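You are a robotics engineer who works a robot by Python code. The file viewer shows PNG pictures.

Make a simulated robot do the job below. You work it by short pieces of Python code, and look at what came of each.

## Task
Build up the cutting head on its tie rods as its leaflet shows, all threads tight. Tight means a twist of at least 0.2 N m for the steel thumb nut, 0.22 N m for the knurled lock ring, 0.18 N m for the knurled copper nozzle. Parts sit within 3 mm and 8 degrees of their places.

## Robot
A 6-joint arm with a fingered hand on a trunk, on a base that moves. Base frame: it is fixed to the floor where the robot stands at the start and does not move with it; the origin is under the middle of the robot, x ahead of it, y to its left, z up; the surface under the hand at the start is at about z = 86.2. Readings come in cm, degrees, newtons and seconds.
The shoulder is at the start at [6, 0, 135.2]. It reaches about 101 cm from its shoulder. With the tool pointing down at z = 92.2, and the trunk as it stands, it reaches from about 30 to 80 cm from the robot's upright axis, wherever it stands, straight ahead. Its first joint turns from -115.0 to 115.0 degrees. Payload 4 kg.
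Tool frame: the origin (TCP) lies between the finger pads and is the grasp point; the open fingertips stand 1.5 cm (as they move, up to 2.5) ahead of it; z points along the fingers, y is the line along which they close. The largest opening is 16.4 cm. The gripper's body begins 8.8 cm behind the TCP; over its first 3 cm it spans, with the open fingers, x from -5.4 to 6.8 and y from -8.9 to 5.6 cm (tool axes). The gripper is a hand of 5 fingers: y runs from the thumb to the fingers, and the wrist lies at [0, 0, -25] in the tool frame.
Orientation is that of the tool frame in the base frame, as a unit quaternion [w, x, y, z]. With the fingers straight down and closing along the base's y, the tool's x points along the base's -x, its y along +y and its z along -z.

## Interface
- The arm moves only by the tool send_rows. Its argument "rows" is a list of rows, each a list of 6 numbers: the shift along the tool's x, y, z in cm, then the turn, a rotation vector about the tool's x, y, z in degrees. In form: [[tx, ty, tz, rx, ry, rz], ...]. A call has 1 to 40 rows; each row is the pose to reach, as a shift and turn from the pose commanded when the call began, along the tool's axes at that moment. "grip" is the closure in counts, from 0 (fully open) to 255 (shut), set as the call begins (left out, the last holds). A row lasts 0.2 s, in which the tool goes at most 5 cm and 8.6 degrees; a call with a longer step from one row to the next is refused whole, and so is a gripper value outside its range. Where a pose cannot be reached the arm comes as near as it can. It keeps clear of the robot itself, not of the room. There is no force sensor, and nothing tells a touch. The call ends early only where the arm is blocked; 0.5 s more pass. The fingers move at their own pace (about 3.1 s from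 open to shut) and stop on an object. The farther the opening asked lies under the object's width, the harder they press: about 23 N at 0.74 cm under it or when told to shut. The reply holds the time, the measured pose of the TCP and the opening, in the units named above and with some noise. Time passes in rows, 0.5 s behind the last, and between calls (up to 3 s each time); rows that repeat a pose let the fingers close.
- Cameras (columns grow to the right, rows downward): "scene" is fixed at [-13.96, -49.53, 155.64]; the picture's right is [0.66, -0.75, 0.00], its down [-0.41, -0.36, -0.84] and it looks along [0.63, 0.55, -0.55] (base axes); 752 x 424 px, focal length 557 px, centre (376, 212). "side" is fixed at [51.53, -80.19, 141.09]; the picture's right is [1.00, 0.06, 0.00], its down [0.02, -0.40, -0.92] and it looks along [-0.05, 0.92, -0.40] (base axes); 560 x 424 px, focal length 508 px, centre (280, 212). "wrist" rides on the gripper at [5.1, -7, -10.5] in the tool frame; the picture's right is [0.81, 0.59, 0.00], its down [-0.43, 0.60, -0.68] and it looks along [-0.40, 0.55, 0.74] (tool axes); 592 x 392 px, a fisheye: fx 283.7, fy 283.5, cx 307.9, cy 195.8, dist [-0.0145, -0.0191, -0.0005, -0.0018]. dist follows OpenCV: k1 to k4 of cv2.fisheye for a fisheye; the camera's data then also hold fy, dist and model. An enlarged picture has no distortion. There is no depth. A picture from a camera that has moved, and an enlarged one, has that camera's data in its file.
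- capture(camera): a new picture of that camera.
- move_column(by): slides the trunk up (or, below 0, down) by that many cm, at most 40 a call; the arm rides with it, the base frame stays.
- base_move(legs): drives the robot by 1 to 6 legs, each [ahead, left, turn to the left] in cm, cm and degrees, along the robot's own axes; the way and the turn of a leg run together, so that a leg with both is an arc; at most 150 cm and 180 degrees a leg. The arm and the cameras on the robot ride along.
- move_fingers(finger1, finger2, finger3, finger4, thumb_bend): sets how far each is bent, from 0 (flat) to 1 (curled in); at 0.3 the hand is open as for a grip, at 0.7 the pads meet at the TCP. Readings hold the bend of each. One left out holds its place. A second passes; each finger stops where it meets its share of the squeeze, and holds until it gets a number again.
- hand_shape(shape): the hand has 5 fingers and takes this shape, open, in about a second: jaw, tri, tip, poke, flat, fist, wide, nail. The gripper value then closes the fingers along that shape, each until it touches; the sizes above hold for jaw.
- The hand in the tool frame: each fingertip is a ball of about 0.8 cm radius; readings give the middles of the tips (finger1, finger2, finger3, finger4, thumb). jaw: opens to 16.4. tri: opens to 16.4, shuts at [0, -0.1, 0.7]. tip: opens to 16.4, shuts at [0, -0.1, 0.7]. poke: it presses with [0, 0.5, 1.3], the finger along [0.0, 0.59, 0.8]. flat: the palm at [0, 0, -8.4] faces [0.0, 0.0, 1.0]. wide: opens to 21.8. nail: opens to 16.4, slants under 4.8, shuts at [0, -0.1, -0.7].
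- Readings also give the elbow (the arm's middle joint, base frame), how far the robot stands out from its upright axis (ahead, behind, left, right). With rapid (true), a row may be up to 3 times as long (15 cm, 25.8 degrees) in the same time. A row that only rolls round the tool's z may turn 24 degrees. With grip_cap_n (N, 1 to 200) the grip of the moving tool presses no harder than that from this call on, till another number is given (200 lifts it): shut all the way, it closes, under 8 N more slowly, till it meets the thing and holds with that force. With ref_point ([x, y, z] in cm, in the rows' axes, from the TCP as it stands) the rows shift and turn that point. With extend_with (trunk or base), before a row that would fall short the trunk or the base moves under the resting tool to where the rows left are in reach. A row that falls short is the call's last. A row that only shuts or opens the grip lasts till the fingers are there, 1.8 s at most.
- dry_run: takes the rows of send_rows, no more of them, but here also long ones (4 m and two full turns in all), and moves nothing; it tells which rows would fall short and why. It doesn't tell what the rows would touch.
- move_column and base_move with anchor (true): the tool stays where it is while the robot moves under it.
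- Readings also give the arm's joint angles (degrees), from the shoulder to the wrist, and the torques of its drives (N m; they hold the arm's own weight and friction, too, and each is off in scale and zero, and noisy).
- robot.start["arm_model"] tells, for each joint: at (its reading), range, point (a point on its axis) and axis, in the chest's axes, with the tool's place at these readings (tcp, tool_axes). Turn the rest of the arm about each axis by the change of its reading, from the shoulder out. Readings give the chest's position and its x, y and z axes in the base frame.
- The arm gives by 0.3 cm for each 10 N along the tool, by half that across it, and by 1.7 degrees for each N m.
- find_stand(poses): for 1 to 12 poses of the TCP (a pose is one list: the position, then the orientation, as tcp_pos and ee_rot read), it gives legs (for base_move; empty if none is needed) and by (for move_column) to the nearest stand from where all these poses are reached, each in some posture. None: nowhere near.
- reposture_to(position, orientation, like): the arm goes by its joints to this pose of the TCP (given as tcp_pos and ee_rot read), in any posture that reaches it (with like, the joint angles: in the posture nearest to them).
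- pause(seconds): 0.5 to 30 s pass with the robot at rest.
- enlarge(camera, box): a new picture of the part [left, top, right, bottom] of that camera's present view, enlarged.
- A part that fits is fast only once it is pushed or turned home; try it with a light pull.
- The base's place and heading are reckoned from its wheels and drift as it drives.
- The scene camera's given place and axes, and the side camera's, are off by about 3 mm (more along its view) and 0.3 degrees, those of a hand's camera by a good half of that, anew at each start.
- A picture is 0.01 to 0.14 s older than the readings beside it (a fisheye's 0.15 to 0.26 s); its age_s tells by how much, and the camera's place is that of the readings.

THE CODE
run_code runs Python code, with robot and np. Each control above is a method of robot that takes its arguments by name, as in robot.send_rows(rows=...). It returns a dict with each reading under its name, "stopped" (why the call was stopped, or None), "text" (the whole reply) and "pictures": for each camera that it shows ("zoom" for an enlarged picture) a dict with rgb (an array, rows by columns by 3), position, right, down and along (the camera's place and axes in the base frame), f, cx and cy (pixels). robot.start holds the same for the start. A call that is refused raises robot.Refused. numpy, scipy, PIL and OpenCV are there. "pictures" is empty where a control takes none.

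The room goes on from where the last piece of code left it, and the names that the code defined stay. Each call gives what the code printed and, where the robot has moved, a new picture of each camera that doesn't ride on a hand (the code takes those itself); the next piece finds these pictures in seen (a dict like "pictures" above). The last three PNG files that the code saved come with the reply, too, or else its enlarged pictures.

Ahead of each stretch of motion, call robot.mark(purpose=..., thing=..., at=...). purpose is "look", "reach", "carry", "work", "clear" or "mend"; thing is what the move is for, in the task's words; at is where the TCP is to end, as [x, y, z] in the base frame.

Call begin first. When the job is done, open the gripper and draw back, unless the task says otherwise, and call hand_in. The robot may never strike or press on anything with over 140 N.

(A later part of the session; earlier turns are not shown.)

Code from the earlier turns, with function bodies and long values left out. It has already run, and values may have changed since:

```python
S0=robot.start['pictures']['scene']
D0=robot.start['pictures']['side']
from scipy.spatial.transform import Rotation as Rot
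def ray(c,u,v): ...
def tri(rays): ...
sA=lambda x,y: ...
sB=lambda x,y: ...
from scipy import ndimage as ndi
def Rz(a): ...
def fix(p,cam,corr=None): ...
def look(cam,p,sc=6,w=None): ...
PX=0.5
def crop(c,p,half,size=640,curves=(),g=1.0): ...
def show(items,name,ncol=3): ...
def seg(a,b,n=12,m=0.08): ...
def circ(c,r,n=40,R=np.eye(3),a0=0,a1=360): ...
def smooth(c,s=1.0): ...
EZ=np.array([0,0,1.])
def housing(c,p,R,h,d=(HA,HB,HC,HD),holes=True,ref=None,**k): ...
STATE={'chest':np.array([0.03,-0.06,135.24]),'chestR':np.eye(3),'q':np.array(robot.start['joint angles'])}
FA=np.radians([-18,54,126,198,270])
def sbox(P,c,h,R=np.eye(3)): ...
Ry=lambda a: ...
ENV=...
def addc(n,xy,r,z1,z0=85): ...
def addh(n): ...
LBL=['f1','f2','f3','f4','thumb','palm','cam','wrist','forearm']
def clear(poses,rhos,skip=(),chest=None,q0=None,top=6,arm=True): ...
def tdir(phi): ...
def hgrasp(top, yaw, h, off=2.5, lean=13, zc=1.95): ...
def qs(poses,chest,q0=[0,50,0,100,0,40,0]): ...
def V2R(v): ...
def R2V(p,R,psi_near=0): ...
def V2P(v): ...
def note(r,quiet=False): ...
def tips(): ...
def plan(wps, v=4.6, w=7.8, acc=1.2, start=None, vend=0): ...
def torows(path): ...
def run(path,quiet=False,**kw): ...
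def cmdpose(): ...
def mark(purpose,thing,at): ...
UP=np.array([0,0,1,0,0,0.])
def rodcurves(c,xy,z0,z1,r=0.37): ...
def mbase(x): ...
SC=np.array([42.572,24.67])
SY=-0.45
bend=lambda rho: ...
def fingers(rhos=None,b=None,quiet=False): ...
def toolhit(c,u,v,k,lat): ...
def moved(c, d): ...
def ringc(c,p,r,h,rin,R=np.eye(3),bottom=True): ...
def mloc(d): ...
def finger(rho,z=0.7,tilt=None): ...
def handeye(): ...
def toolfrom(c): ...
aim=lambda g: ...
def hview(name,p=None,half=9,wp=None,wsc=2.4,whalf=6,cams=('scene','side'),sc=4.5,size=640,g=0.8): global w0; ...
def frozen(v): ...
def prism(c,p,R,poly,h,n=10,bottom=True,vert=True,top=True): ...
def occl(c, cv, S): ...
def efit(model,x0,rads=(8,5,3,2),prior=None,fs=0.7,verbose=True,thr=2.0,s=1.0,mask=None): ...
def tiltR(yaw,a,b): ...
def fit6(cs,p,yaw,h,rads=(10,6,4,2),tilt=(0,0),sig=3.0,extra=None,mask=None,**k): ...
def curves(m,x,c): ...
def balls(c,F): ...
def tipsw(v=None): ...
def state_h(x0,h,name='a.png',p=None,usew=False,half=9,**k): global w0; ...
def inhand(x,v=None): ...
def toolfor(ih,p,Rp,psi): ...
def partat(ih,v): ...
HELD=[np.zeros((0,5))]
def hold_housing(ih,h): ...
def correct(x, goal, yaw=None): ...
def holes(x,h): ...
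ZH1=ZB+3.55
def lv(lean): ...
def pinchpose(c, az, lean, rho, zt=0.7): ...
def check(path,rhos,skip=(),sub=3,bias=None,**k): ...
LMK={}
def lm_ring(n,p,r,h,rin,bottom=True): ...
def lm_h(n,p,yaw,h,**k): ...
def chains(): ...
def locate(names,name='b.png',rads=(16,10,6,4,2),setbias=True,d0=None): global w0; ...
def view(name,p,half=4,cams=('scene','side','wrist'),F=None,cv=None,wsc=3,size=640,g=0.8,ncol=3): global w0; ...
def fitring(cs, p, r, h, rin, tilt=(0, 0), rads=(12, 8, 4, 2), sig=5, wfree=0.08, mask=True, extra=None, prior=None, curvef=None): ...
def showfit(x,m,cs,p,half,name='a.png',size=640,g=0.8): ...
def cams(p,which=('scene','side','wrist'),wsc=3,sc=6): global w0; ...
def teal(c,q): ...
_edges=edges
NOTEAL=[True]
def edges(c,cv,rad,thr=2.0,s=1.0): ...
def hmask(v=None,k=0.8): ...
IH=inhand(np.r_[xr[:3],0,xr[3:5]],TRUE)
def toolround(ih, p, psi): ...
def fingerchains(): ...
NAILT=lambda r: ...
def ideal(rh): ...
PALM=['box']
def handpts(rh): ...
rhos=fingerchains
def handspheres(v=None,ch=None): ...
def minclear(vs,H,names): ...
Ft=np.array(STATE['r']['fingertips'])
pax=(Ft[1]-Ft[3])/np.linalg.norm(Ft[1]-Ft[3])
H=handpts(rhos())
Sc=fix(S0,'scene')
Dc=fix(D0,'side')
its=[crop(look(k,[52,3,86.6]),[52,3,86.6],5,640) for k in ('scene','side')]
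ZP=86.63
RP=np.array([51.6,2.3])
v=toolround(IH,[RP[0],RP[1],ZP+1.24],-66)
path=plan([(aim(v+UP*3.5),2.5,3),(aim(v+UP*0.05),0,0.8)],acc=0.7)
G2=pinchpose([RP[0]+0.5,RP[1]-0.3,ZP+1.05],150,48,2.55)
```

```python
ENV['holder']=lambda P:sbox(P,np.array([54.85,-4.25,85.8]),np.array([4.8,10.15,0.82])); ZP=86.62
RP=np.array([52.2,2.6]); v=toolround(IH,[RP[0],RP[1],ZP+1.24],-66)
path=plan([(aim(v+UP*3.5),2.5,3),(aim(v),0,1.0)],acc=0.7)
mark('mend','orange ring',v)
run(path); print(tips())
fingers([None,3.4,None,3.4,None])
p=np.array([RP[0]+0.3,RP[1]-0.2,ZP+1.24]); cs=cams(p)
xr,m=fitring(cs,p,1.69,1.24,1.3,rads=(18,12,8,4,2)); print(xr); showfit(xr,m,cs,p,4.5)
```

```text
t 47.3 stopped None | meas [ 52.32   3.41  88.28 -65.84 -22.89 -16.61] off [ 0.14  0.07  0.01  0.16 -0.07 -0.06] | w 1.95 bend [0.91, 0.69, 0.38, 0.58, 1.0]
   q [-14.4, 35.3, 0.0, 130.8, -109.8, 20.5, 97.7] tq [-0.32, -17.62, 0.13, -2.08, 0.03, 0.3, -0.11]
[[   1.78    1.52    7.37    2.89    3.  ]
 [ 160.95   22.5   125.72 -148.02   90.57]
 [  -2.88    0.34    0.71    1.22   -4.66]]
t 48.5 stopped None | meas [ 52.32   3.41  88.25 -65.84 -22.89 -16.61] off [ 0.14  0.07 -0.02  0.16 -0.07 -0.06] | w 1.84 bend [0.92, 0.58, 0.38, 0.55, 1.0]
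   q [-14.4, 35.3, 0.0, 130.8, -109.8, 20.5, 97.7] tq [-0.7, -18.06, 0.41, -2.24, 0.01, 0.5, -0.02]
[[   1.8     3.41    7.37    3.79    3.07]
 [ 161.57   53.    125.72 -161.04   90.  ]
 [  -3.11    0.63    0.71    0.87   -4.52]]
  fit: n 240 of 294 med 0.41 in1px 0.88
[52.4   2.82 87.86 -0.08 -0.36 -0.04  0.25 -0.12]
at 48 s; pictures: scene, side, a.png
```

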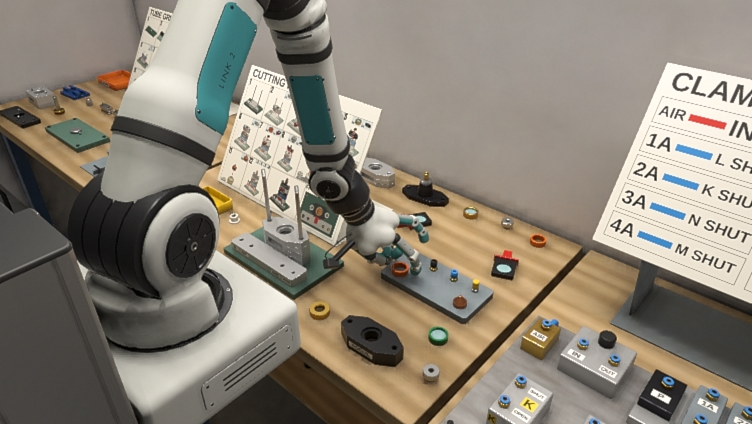

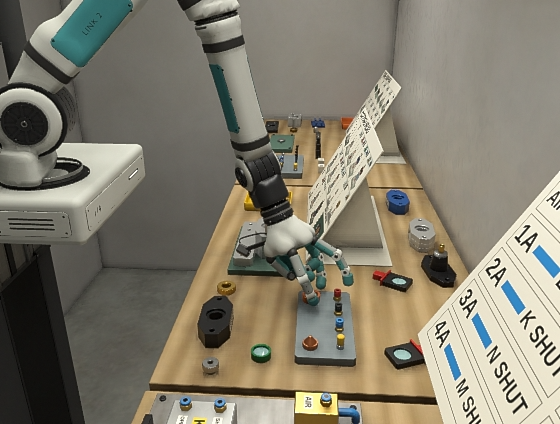

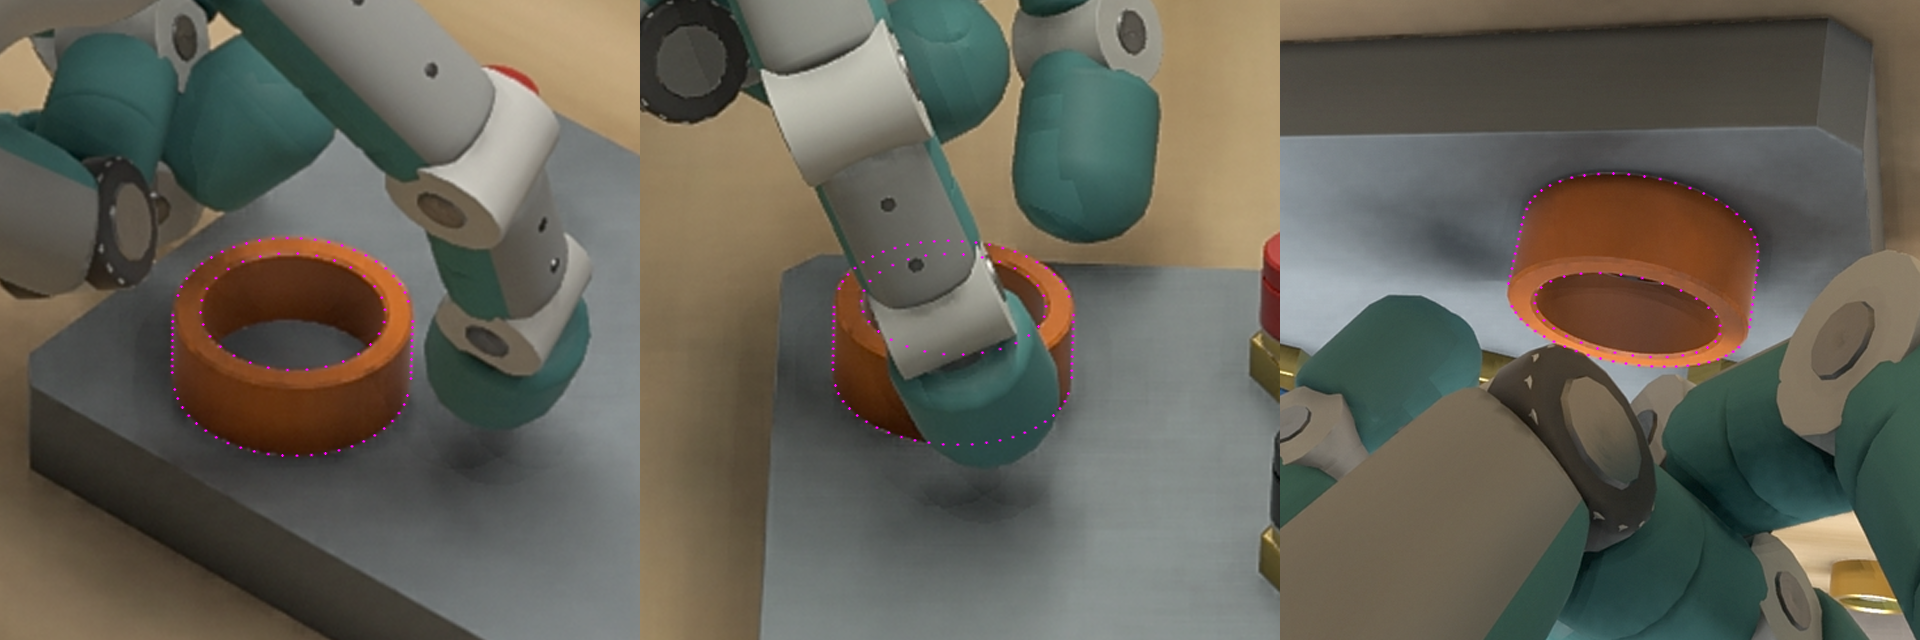

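```python
RP=xr[:2].copy(); addc('ring',RP,1.69,ZP+1.24,ZP)
STATE['bias']=np.array([0.0,0.15,-0.03,0,0,0])
G2=pinchpose([RP[0],RP[1],ZP+1.08],152,48,2.5); print(G2)
path=plan([(aim(G2),0,2.5)],acc=0.7)
check(path,rhos())
mark('mend','orange ring',G2)
run(path)
lm_ring('ring',[RP[0],RP[1],ZP+1.24],1.69,1.24,1.3)
true=locate(['ring','red f','black f','blue f','nozzle'],name=None,setbias=False)
F=tipsw(true); print((F-[RP[0],RP[1],ZP])@Rz(152-180))
cs=view('a.png',[RP[0],RP[1],ZP+1.2],4.5,F=F[[1,3]],cv=LMK['ring'][2])
```

```text
[ 51.49   3.31  87.59 -82.   -28.21 -38.83]
 rows 10 | every row is in reach
 clear: [(0.31, 'holder', 'f2', 0), (0.77, 'ring', 'f2', 30), (1.24, 'table', 'cam', 30), (1.27, 'lock', 'cam', 30), (1.64, 'redf', 'f3', 0), (2.19, 'plate', 'cam', 30)]
 q end [ -22.   44.    0.  136. -130.   48.  144.] min [ -22.   36.    0.  131. -131.   21.   98.] max [ -15.   44.    0.  136. -110.   48.  144.] ik err 0.00
t 51.0 stopped None | meas [ 51.46   3.17  87.71 -81.92 -28.25 -38.74] off [-0.03  0.01  0.09  0.08 -0.03  0.09] | w 1.82 bend [0.92, 0.57, 0.38, 0.57, 1.0]
   q [-22.0, 43.9, 0.0, 136.0, -130.1, 47.7, 144.0] tq [-0.2, -17.04, 0.18, -0.53, 0.1, 0.89, 0.02]
  fit: n 141 of 460 med 0.59 in1px 0.77
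  camera moved by [-0.26  0.19  0.14 -0.15  1.28  0.17] 
  true [ 51.44   3.34  87.66 -81.64 -28.04 -37.51] true-cmd [-0.05  0.18  0.04  0.36  0.17  1.32]
[[-2.36 -1.11  4.16]
 [ 0.23  3.25  1.36]
 [ 4.46  0.1   5.93]
 [ 0.12 -3.29  1.43]
 [-2.61  1.78  5.9 ]]
at 51 s; pictures: scene, side, a.png
```

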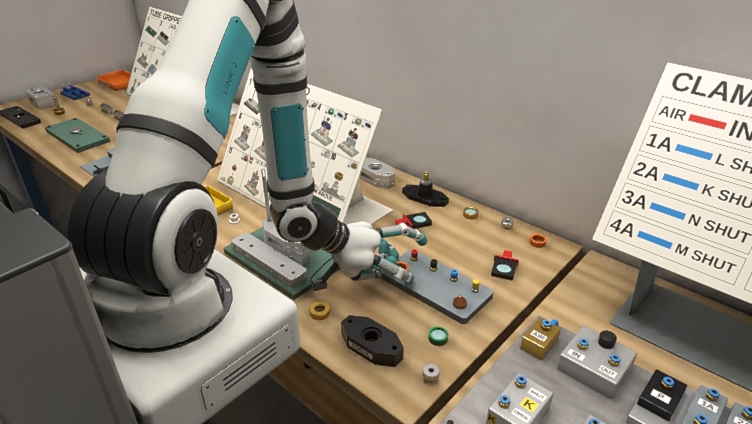

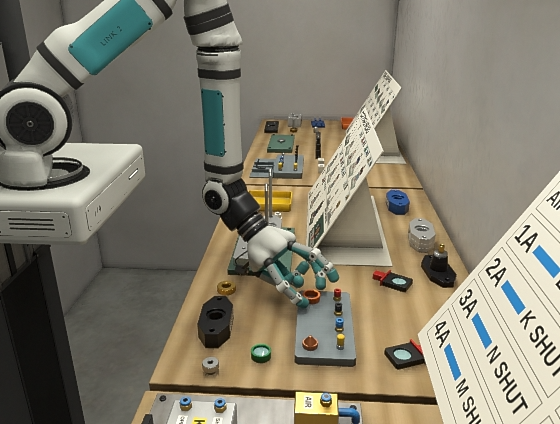

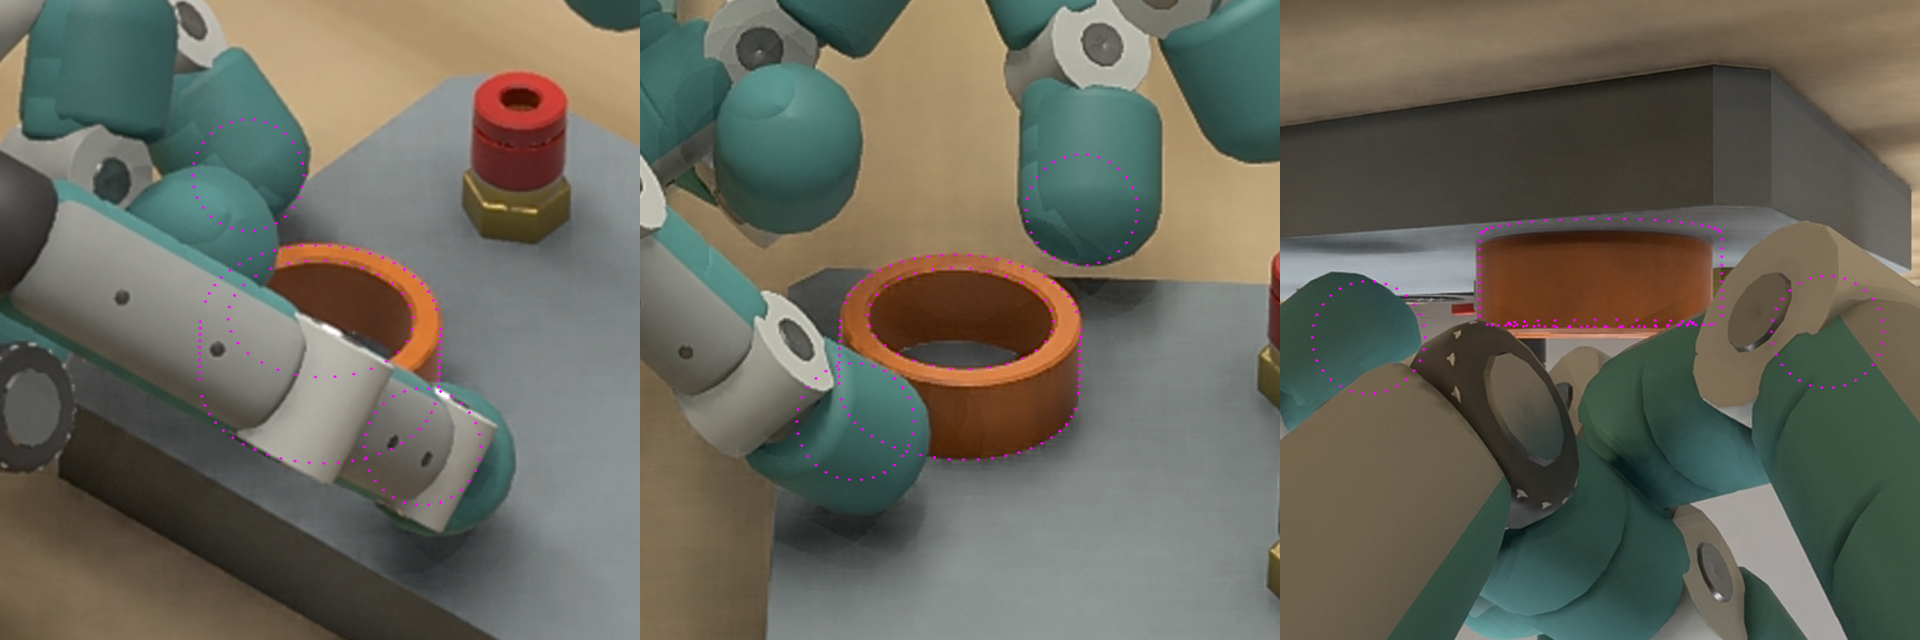

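```python
run([STATE['cmd']-UP*0.2])
fingers([None,2.2,None,2.2,None])
p=np.array([RP[0],RP[1],ZP+1.24]); cs=cams(p); STATE['dw']=np.array([0,0.15,-0.1])
xr,m=fitring(cs,p,1.69,1.24,1.3,rads=(12,8,4,2)); print(xr); showfit(xr,m,cs,p,4.5)
print((tipsw(STATE['meas']+[0,0.17,-0.05,0,0,0])[[1,3]]-xr[:3])@Rz(-28))
```

```text
t 51.5 stopped None | meas [ 51.56   3.02  87.35 -81.92 -28.25 -38.74] off [ 0.07 -0.14 -0.07  0.08 -0.03  0.09] | w 1.9 bend [0.92, 0.57, 0.38, 0.57, 1.0]
   q [-21.8, 44.4, 0.0, 135.7, -130.4, 47.9, 144.3] tq [0.38, -17.68, 0.13, -0.27, 0.09, 0.85, 0.0]
t 52.8 stopped None | meas [ 51.56   3.04  87.51 -82.01 -28.   -39.05] off [ 0.07 -0.12  0.09 -0.01  0.21 -0.22] | w 1.95 bend [0.91, 0.63, 0.38, 0.61, 1.0]
   q [-21.9, 44.2, 0.0, 135.8, -130.4, 48.0, 144.3] tq [-0.12, -16.13, 0.48, -0.04, 0.38, 0.09, 0.0]
[[   1.86    2.23    7.37    2.56    3.09]
 [ 161.86   53.03  125.72 -162.06   90.19]
 [  -2.99    0.75    0.71    0.86   -4.6 ]]
  fit: n 146 of 294 med 0.48 in1px 0.83
[52.25  2.8  87.86 -0.4  -0.19 -0.06  0.14 -0.11]
[[ 0.19  2.16 -0.41]
 [ 0.37 -2.4  -0.4 ]]
at 53 s; pictures: scene, side, a.png
```

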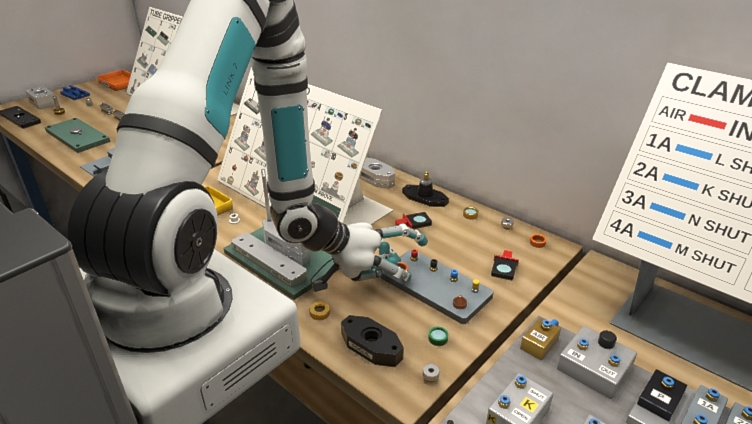

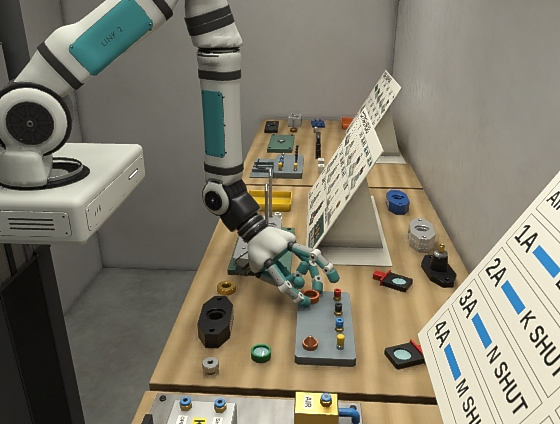

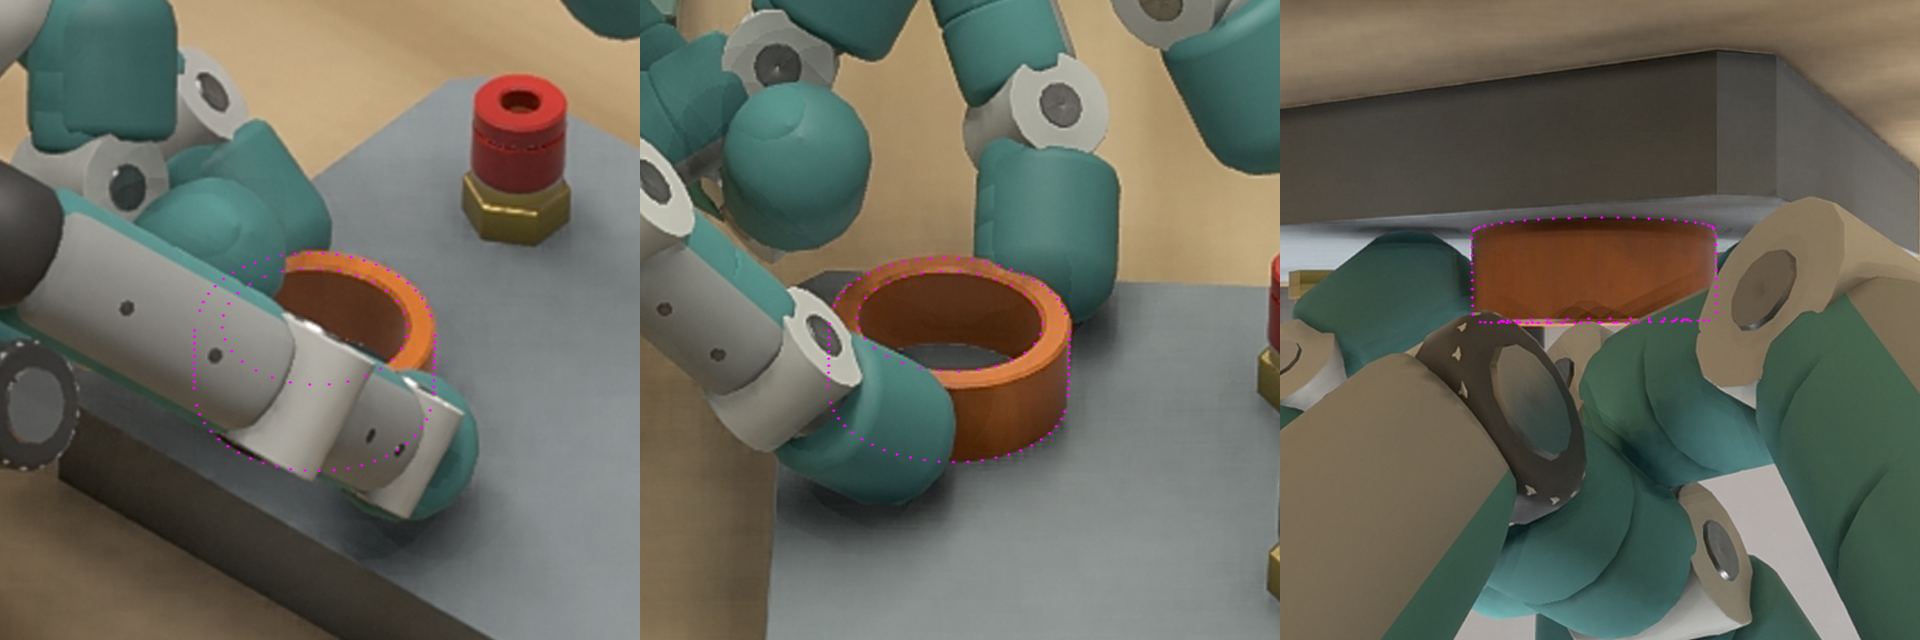

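```python
del ENV['ring'],LMK['ring']
TRUE=STATE['cmd']+[0.03,0.08,0,0,0,0]
IH=inhand(np.r_[xr[:3],0,0,0],TRUE); print(IH[0])
STATE['bias']=np.array([0.0,0.15,0,0,0,0])
S1=toolround(IH,[SC[0],SC[1],ZH1+1.24+0.9],-54.5); print(S1)
c0=STATE['cmd']
path=plan([(c0+UP*5,3,2.5),(aim([41,11,96.5,-72,*S1[4:]]),6),(aim(S1+[-5.5,-1,0.8,-3,0,0]),3.5,3),(aim(S1),0,1.5)],v=3.6,w=6,acc=0.7)
check(path,rhos(),top=8)
```

```text
[-0.56  0.7   0.34]
[ 41.72  24.72  93.59 -54.5  -28.21 -38.83]
 rows 16 | would fall short: row 6, 7, 8, 9, 10, 11, 12 (row 6: joint 3 at its end (1 is at the shoulder); short by 0.9 cm and 1.0 degrees; another posture of the arm reaches the last pose; with extend_with the robot looks for a place from which the rows are in reach)
 clear: [(-1.12, 'rod1', 'f3', 33), (-0.01, 'holder', 'f2', 0), (0.38, 'rod2', 'f2', 48), (0.88, 'stack', 'f2', 48), (1.07, 'table', 'cam', 0), (1.18, 'lock', 'cam', 0), (2.12, 'plate', 'cam', 0), (2.6, 'chest', 'wrist', 24)]
 q end [ -55.   32.    0.  142. -119.   45.  137.] min [ -62.   25.    0.  135. -130.   45.  137.] max [ -22.   45.    0.  152. -109.   48.  144.] ik err 0.00
at 53 s; pictures: scene, side
```

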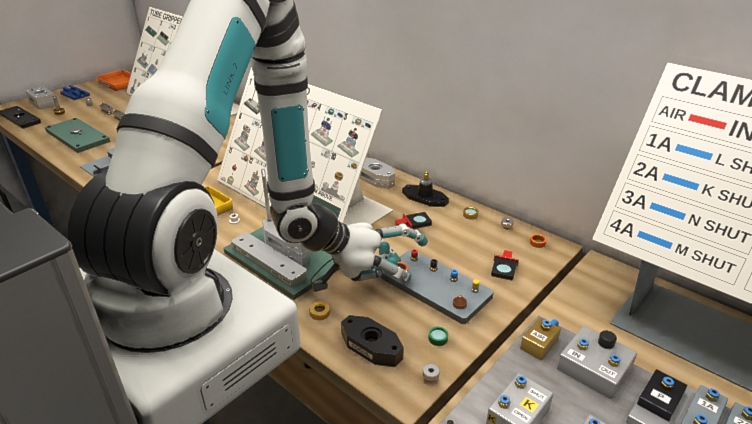

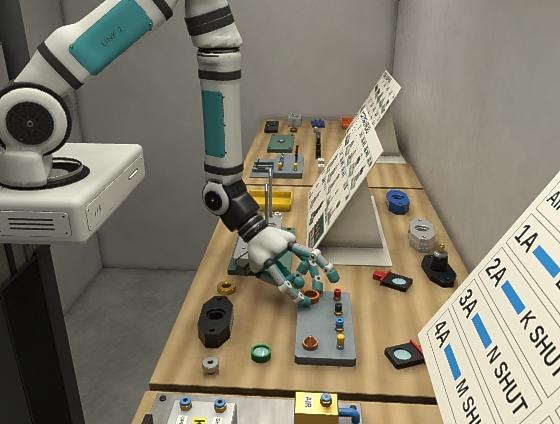

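```python
path=plan([(c0+UP*12,6,4),(aim([47,14,108,-72,*S1[4:]]),6),(aim(np.r_[S1[0]-1.0,S1[1],107.5,S1[3:]]),2.5,3.5),(aim(S1+[-1.0,0,1.2,0,0,0]),1.0,2.2),(aim(S1),0,1.0)],v=4,w=6,acc=0.7)
check(path,rhos(),top=8)
```

```text
rows 21 | every row is in reach
 clear: [(-0.01, 'holder', 'f2', 0), (0.2, 'rod1', 'f4', 63), (0.38, 'rod2', 'f2', 63), (0.88, 'stack', 'f2', 63), (1.07, 'table', 'cam', 0), (1.18, 'lock', 'cam', 0), (2.12, 'plate', 'cam', 0), (2.71, 'redf', 'f2', 0)]
 q end [ -55.   32.    0.  142. -119.   45.  137.] min [ -57.    3.    0.  135. -130.   38.  101.] max [-22.  45.   0. 147. -90.  48. 144.] ik err 0.00
at 53 s; pictures: scene, side
```

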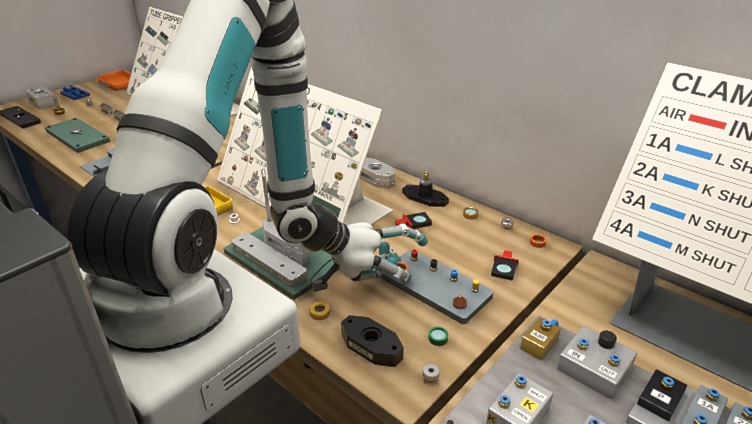

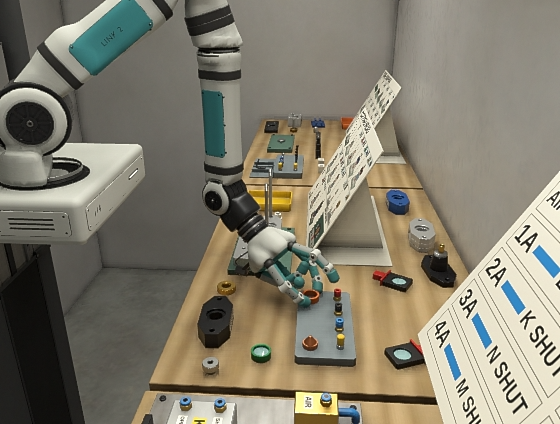

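```python
Hs=S1+[-0.5,0,0.2,0,0,0]
path=plan([(c0+UP*12,6,4),(aim([49,15,108,-72,*S1[4:]]),6),(aim(np.r_[S1[0]-0.9,S1[1],107.5,S1[3:]]),2.5,3.5),(aim(S1+[-0.9,0,2,0,0,0]),1.0,2.2),(aim(Hs),0,1.0)],v=4,w=6,acc=0.7)
mark('carry','orange ring',S1)
run(path); print(tips())
lm_h('h1',(SC[0],SC[1],ZH1),SY,3.55)
p=partat(IH,Hs)[:3]; cs=cams(p,wsc=2.6)
xr,m=fitring(cs,p,1.69,1.24,1.3,rads=(14,8,4,2)); print(xr,'off',xr[:3]-[SC[0],SC[1],ZH1+1.24]); showfit(xr,m,cs,p,5)
```

```text
t 57.1 stopped None | meas [ 41.2   24.43  93.78 -54.48 -28.37 -38.77] off [-0.02 -0.14 -0.01  0.02 -0.15  0.07] | w 2.0 bend [0.91, 0.61, 0.38, 0.63, 1.0]
   q [-56.0, 31.1, 0.0, 143.0, -118.5, 45.0, 136.8] tq [-0.21, -16.86, 0.54, -1.62, -0.14, 0.98, 0.0]
[[   1.79    2.59    7.37    2.32    3.11]
 [ 163.79   62.34  125.72 -158.2    89.63]
 [  -2.94    0.71    0.71    0.68   -4.7 ]]
  fit: n 110 of 294 med 0.44 in1px 0.82
[42.09 24.8  94.21  6.93  0.9  -0.08  0.29 -0.04] off [-0.48  0.13  1.08]
at 57 s; pictures: scene, side, a.png
```

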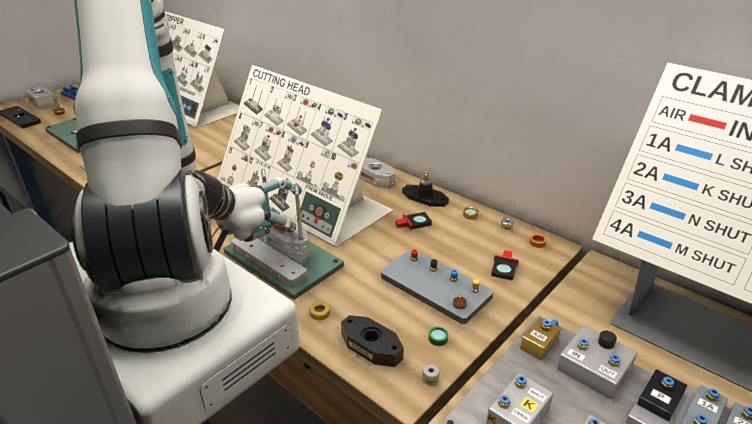

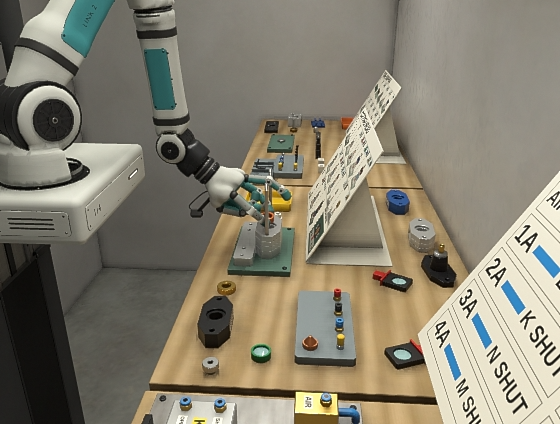

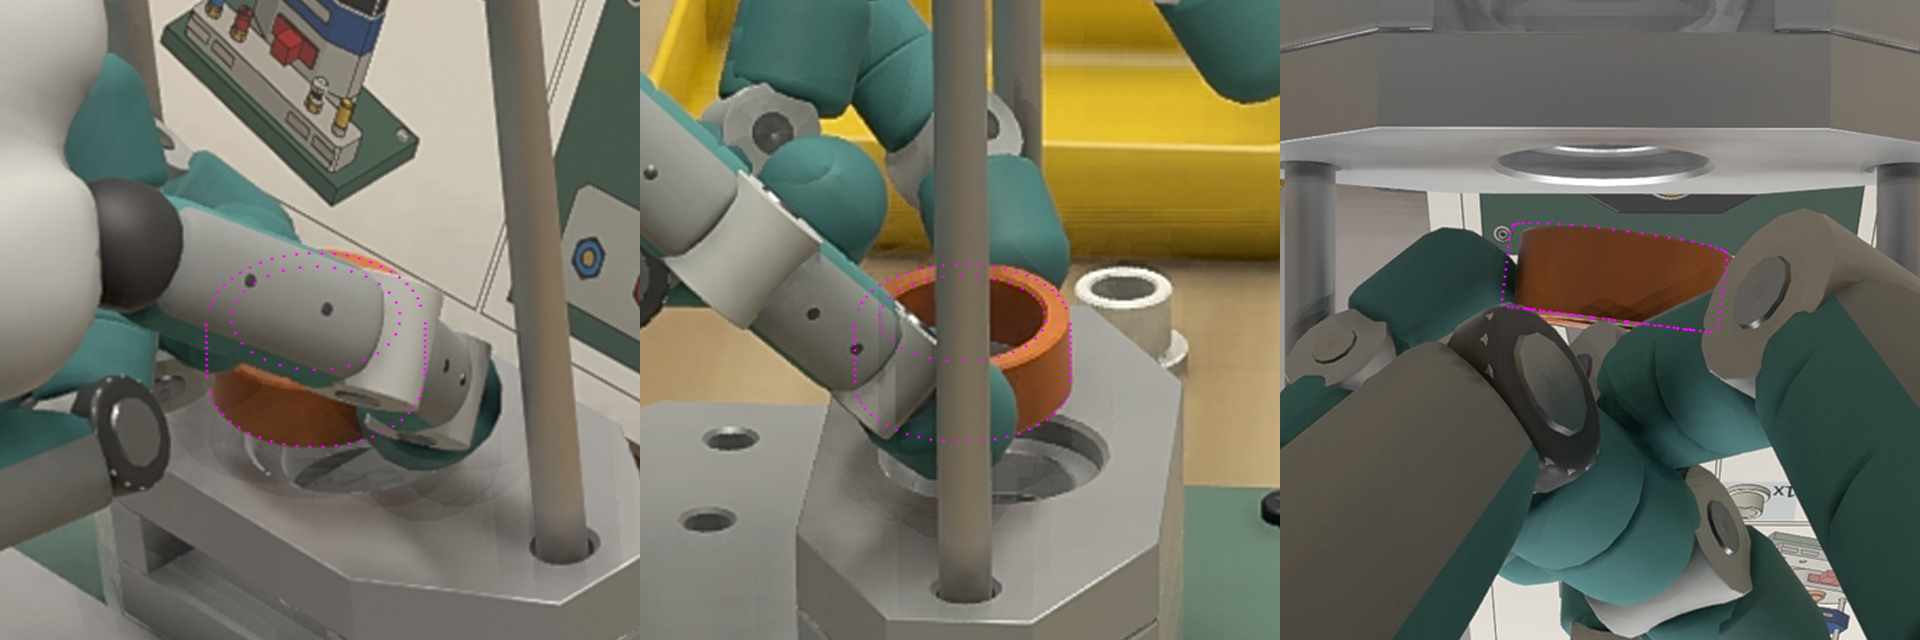

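```python
def h1c(c): return housing(c,np.array([SC[0],SC[1],ZH1]),Rz(SY),3.55,holes=False)+[circ([SC[0],SC[1],ZH1],1.85,30)] if c['cam']=='wrist' else []
xr,m=fitring(cs,xr[:3]+[0,0.08,0],1.69,1.24,1.3,tilt=(7,0),rads=(8,5,3,2),extra=h1c,wfree=0.2); print(xr,'off',xr[:3]-[SC[0],SC[1],ZH1+1.24]); STATE['dw']=xr[5:8]
def correct_round(x,goal,frac=1.0):
    # rigid correction of the command: the part's axis to upright (by frac), its reference point to goal
    p,R=V2P(STATE['cmd']); D=Rot.from_rotvec(-np.radians([x[3],x[4],0])*frac).as_matrix(); b=STATE['bias'][:3]
    return R2V(np.array(goal,float)+D@(p+b-x[:3])-b,D@R,STATE['cmd'][3])
T=correct_round(xr,[SC[0],SC[1],ZH1+1.24+0.35],0.8); print(T,T-STATE['cmd'])
path=plan([(T,0,1.2)],acc=0.5); check(path,rhos(),top=4)
```

```text
fit: n 163 of 474 med 0.44 in1px 0.80
[42.09 24.93 94.15  6.55  0.87 -0.23  0.23 -0.12] off [-0.48  0.26  1.02]
[ 41.7   24.28  93.13 -52.16 -33.35 -35.83] [ 0.48 -0.29 -0.66  2.34 -5.14  3.  ]
 rows 6 | every row is in reach
 clear: [(0.21, 'rod2', 'f2', 18), (0.4, 'rod1', 'f4', 18), (0.62, 'stack', 'f2', 18), (3.8, 'manifold', 'f1', 18)]
 q end [ -57.   34.    0.  140. -113.   46.  130.] min [ -57.   31.    0.  140. -119.   45.  130.] max [ -56.   34.    0.  143. -113.   46.  137.] ik err 0.00
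at 57 s; pictures: scene, side
```

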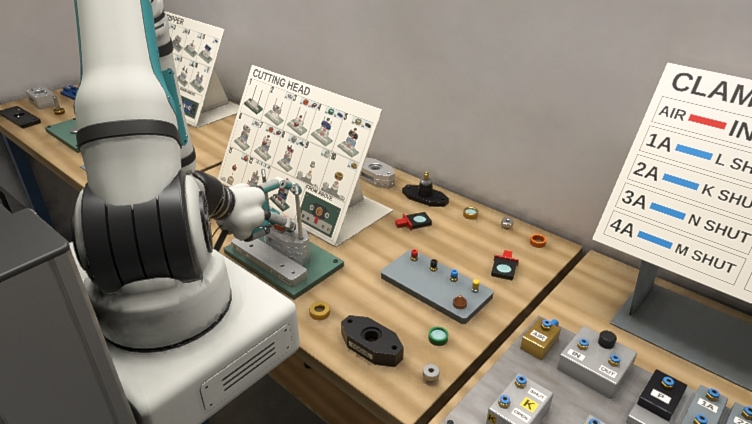

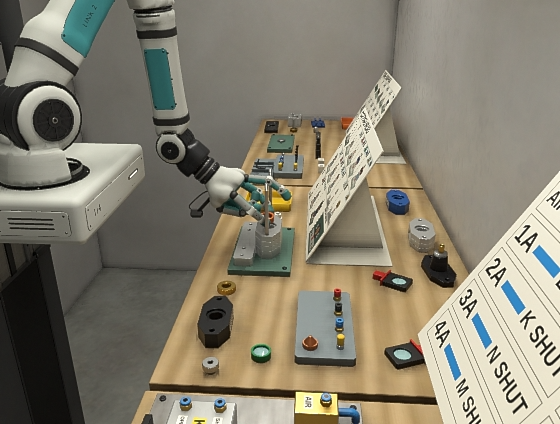

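```python
run(path); print(tips())
p=np.array([SC[0],SC[1],ZH1+1.24+0.35]); cs=cams(p,wsc=2.6)
xr,m=fitring(cs,p,1.69,1.24,1.3,tilt=(1.3,0),rads=(12,8,5,3,2),extra=h1c,wfree=0.2); print(xr,'off',xr[:3]-[SC[0],SC[1],ZH1+1.24]); showfit(xr,m,cs,p,4.5); STATE['dw']=xr[5:8]
```

```text
t 58.6 stopped None | meas [ 41.64  24.28  93.13 -52.   -33.22 -35.93] off [-0.06  0.   -0.    0.16  0.13 -0.1 ] | w 1.98 bend [0.91, 0.62, 0.38, 0.62, 1.0]
   q [-56.8, 33.4, 0.0, 140.8, -113.7, 46.4, 130.2] tq [-0.23, -17.05, 0.19, -2.42, -0.39, 0.8, 0.05]
[[   1.74    2.48    7.37    2.32    3.  ]
 [ 161.57   62.61  125.72 -158.75   91.15]
 [  -2.95    0.66    0.71    0.75   -4.73]]
  fit: n 232 of 474 med 0.59 in1px 0.70
[42.45 24.7  93.43  2.49  0.83  0.01  0.22 -0.22] off [-0.12  0.03  0.3 ]
at 59 s; pictures: scene, side, a.png
```

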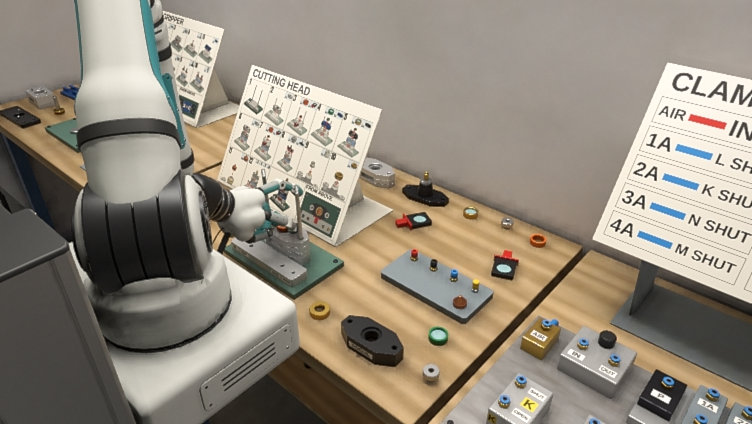

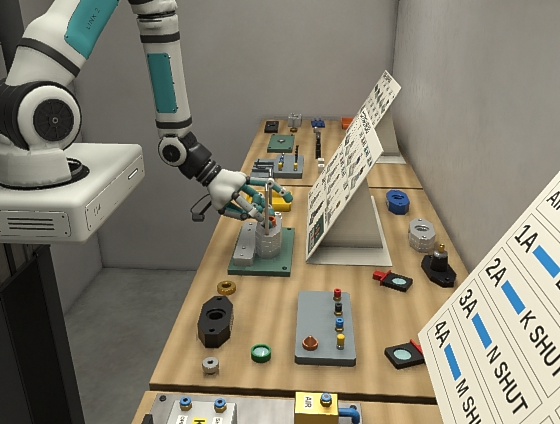

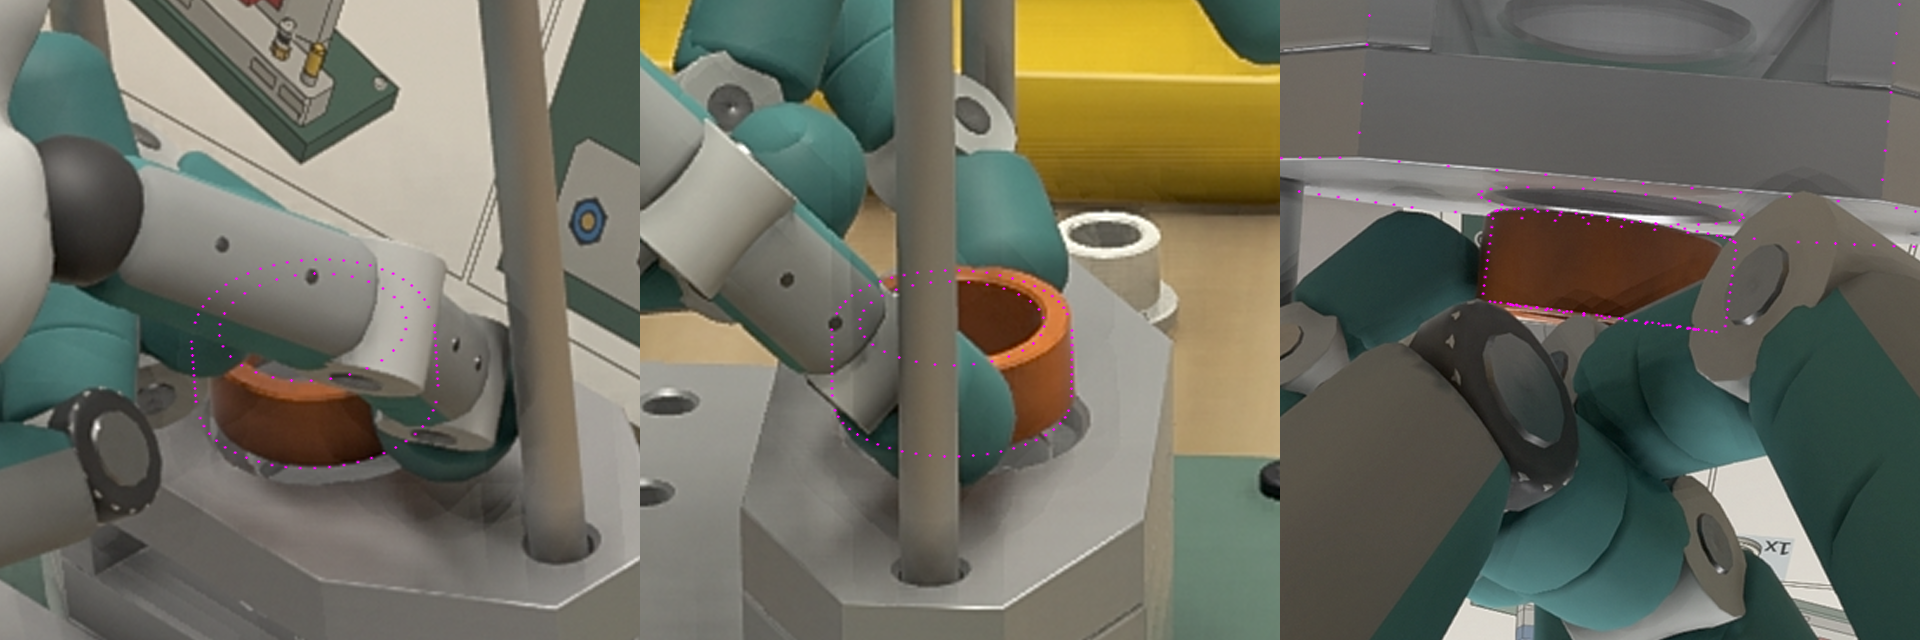

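```python
def pix(c,q):
    im=smooth(c,1.0); return np.stack([ndi.map_coordinates(im[...,k],[q[:,1]-PX,q[:,0]-PX],order=1,mode='nearest') for k in range(3)],-1)
isor=lambda v:(v[:,0]>1.3*v[:,1])&(v[:,0]>1.6*v[:,2])
ONLY=[None]
def edges(c,cv,rad,thr=2.0,s=1.0):
    t,n,ok=_edges(c,cv,rad,thr,s)
    if NOTEAL[0]: ok=ok&~teal(c,t+3*n)&~teal(c,t-3*n)
    if ONLY[0] is not None: ok=ok&(ONLY[0](pix(c,t+3*n))|ONLY[0](pix(c,t-3*n)))
    return t,n,ok
ONLY[0]=isor
xr,m=fitring(cs[:2],p+[-0.1,-0.25,0],1.69,1.24,1.3,tilt=(1.3,0),rads=(8,5,3,2),mask=False); print(xr,'off',xr[:3]-[SC[0],SC[1],ZH1+1.24]); ONLY[0]=None
show([crop(c,p-[0,0,0.6],2.8,640,curves=ringc(c,xr[:3],1.69,1.24,1.3,tiltR(0,*xr[3:5]))+[circ([SC[0],SC[1],ZH1],1.85,60)]) for c in cs[:2]+[moved(cs[2],np.r_[STATE['dw'],0,0,0])]],'a.png')
print(tipsw(STATE['meas']+[0,0.2,-0.05,0,0,0])[[1,3]]-[SC[0],SC[1],ZH1])
```

```text
fit: n 58 of 196 med 0.37 in1px 0.95
[42.45 24.41 93.6   1.4  -2.4   0.01  0.22 -0.22] off [-0.12 -0.26  0.47]
[[ 0.31  2.05  1.39]
 [ 0.01 -2.43  1.34]]
at 59 s; pictures: a.png
```

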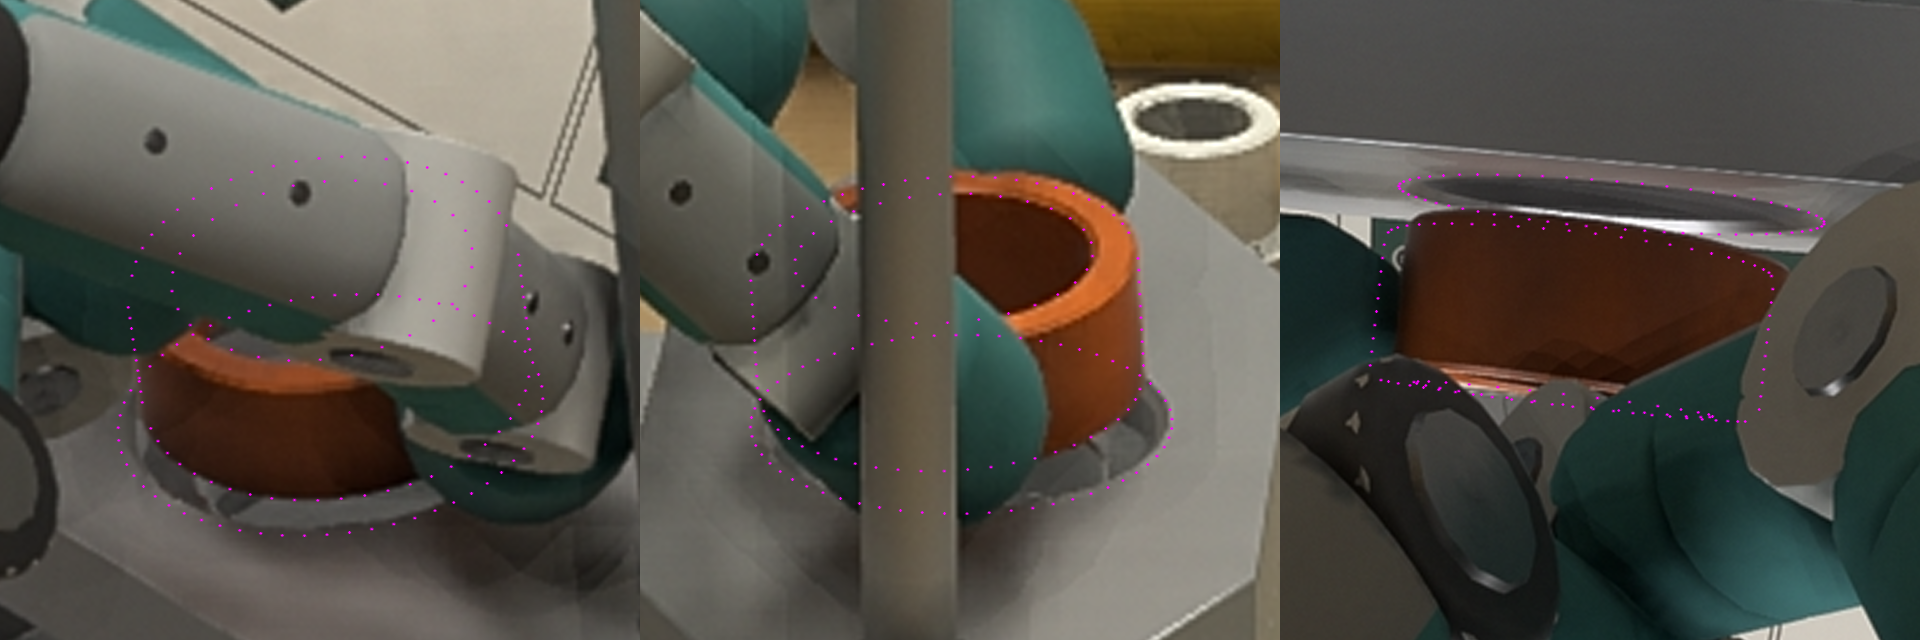

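```python
c0=STATE['cmd'].copy(); T=c0+[0.09,0.07,-0.62,0,0,0]
run(plan([(c0+[0.09,0.07,-0.15,0,0,0],0.1,0.4),(T,0,0.3)],acc=0.3)); print(tips())
cs=view('a.png',[SC[0],SC[1],ZH1+0.6],2.8,wsc=3.5,cv=lambda c:[circ([SC[0],SC[1],ZH1],1.85,60)])
```

```text
t 59.6 stopped None | meas [ 41.6   24.32  92.8  -52.   -33.32 -35.97] off [-0.19 -0.03  0.29  0.16  0.03 -0.14] | w 1.97 bend [0.91, 0.62, 0.38, 0.62, 1.0]
   q [-56.9, 34.4, 0.0, 140.3, -113.9, 46.8, 130.8] tq [-0.92, -15.03, 0.01, -2.67, -0.57, 0.38, -0.1]
[[   1.74    2.45    7.37    2.33    3.06]
 [ 161.57   64.38  125.72 -159.16   89.06]
 [  -2.95    0.76    0.71    0.78   -4.6 ]]
at 60 s; pictures: scene, side, a.png
```

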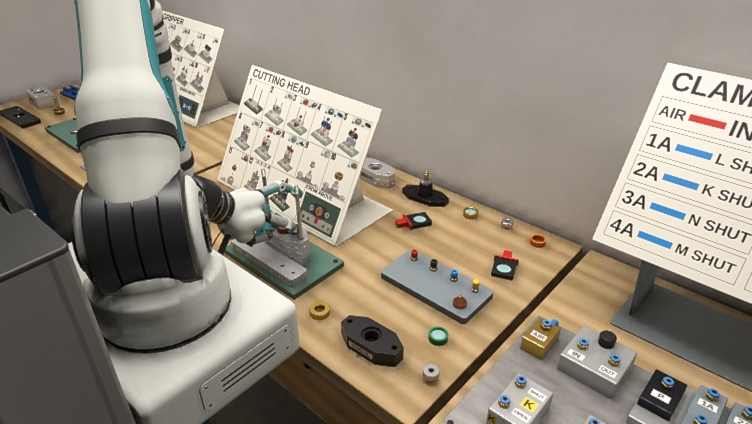

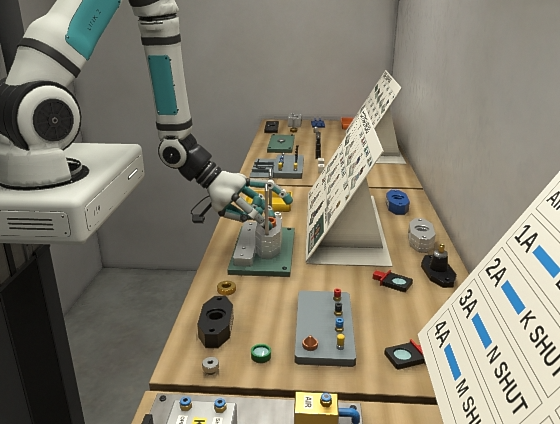

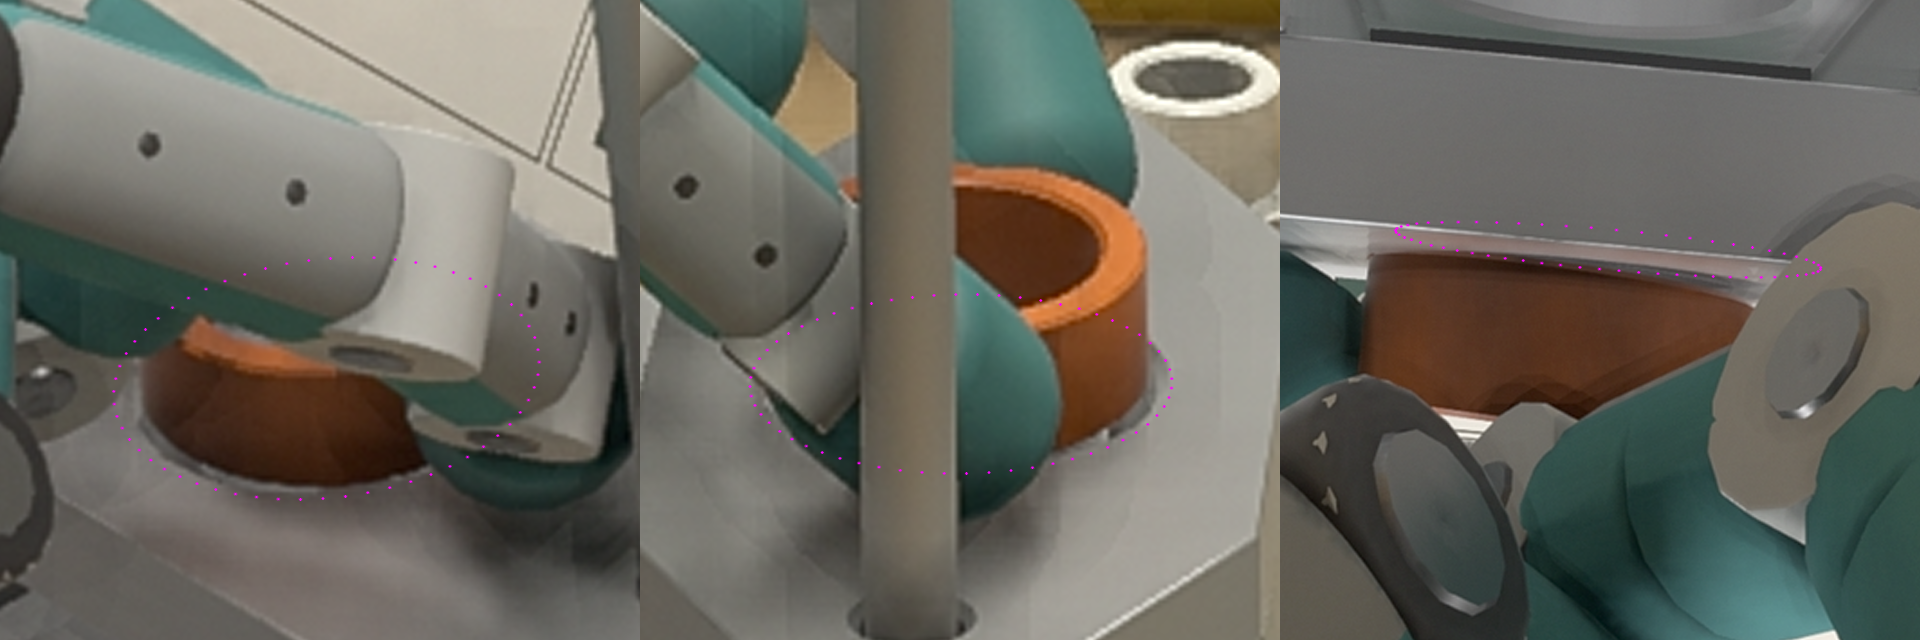

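```python
mark('clear','orange ring',STATE['cmd']+UP*14)
fingers([None,3.05,None,3.05,None])
cs=view('a.png',[SC[0],SC[1],ZH1+0.6],2.8,wsc=3.5,cv=lambda c:[circ([SC[0],SC[1],ZH1+0.7],1.69,60)])
```

```text
t 60.5 stopped None | meas [ 41.44  24.29  92.72 -52.17 -33.34 -35.93] off [-0.35 -0.06  0.21 -0.01  0.01 -0.1 ] | w 1.98 bend [0.91, 0.63, 0.38, 0.61, 1.0]
   q [-57.1, 34.6, 0.0, 140.3, -113.8, 46.8, 131.0] tq [0.57, -17.4, -0.07, -3.13, -0.6, 1.37, -0.05]
[[   1.74    2.47    7.37    2.74    3.06]
 [ 161.57   65.31  125.72 -158.39   89.06]
 [  -2.95    0.45    0.71    0.61   -4.6 ]]
at 61 s; pictures: scene, side, a.png
```

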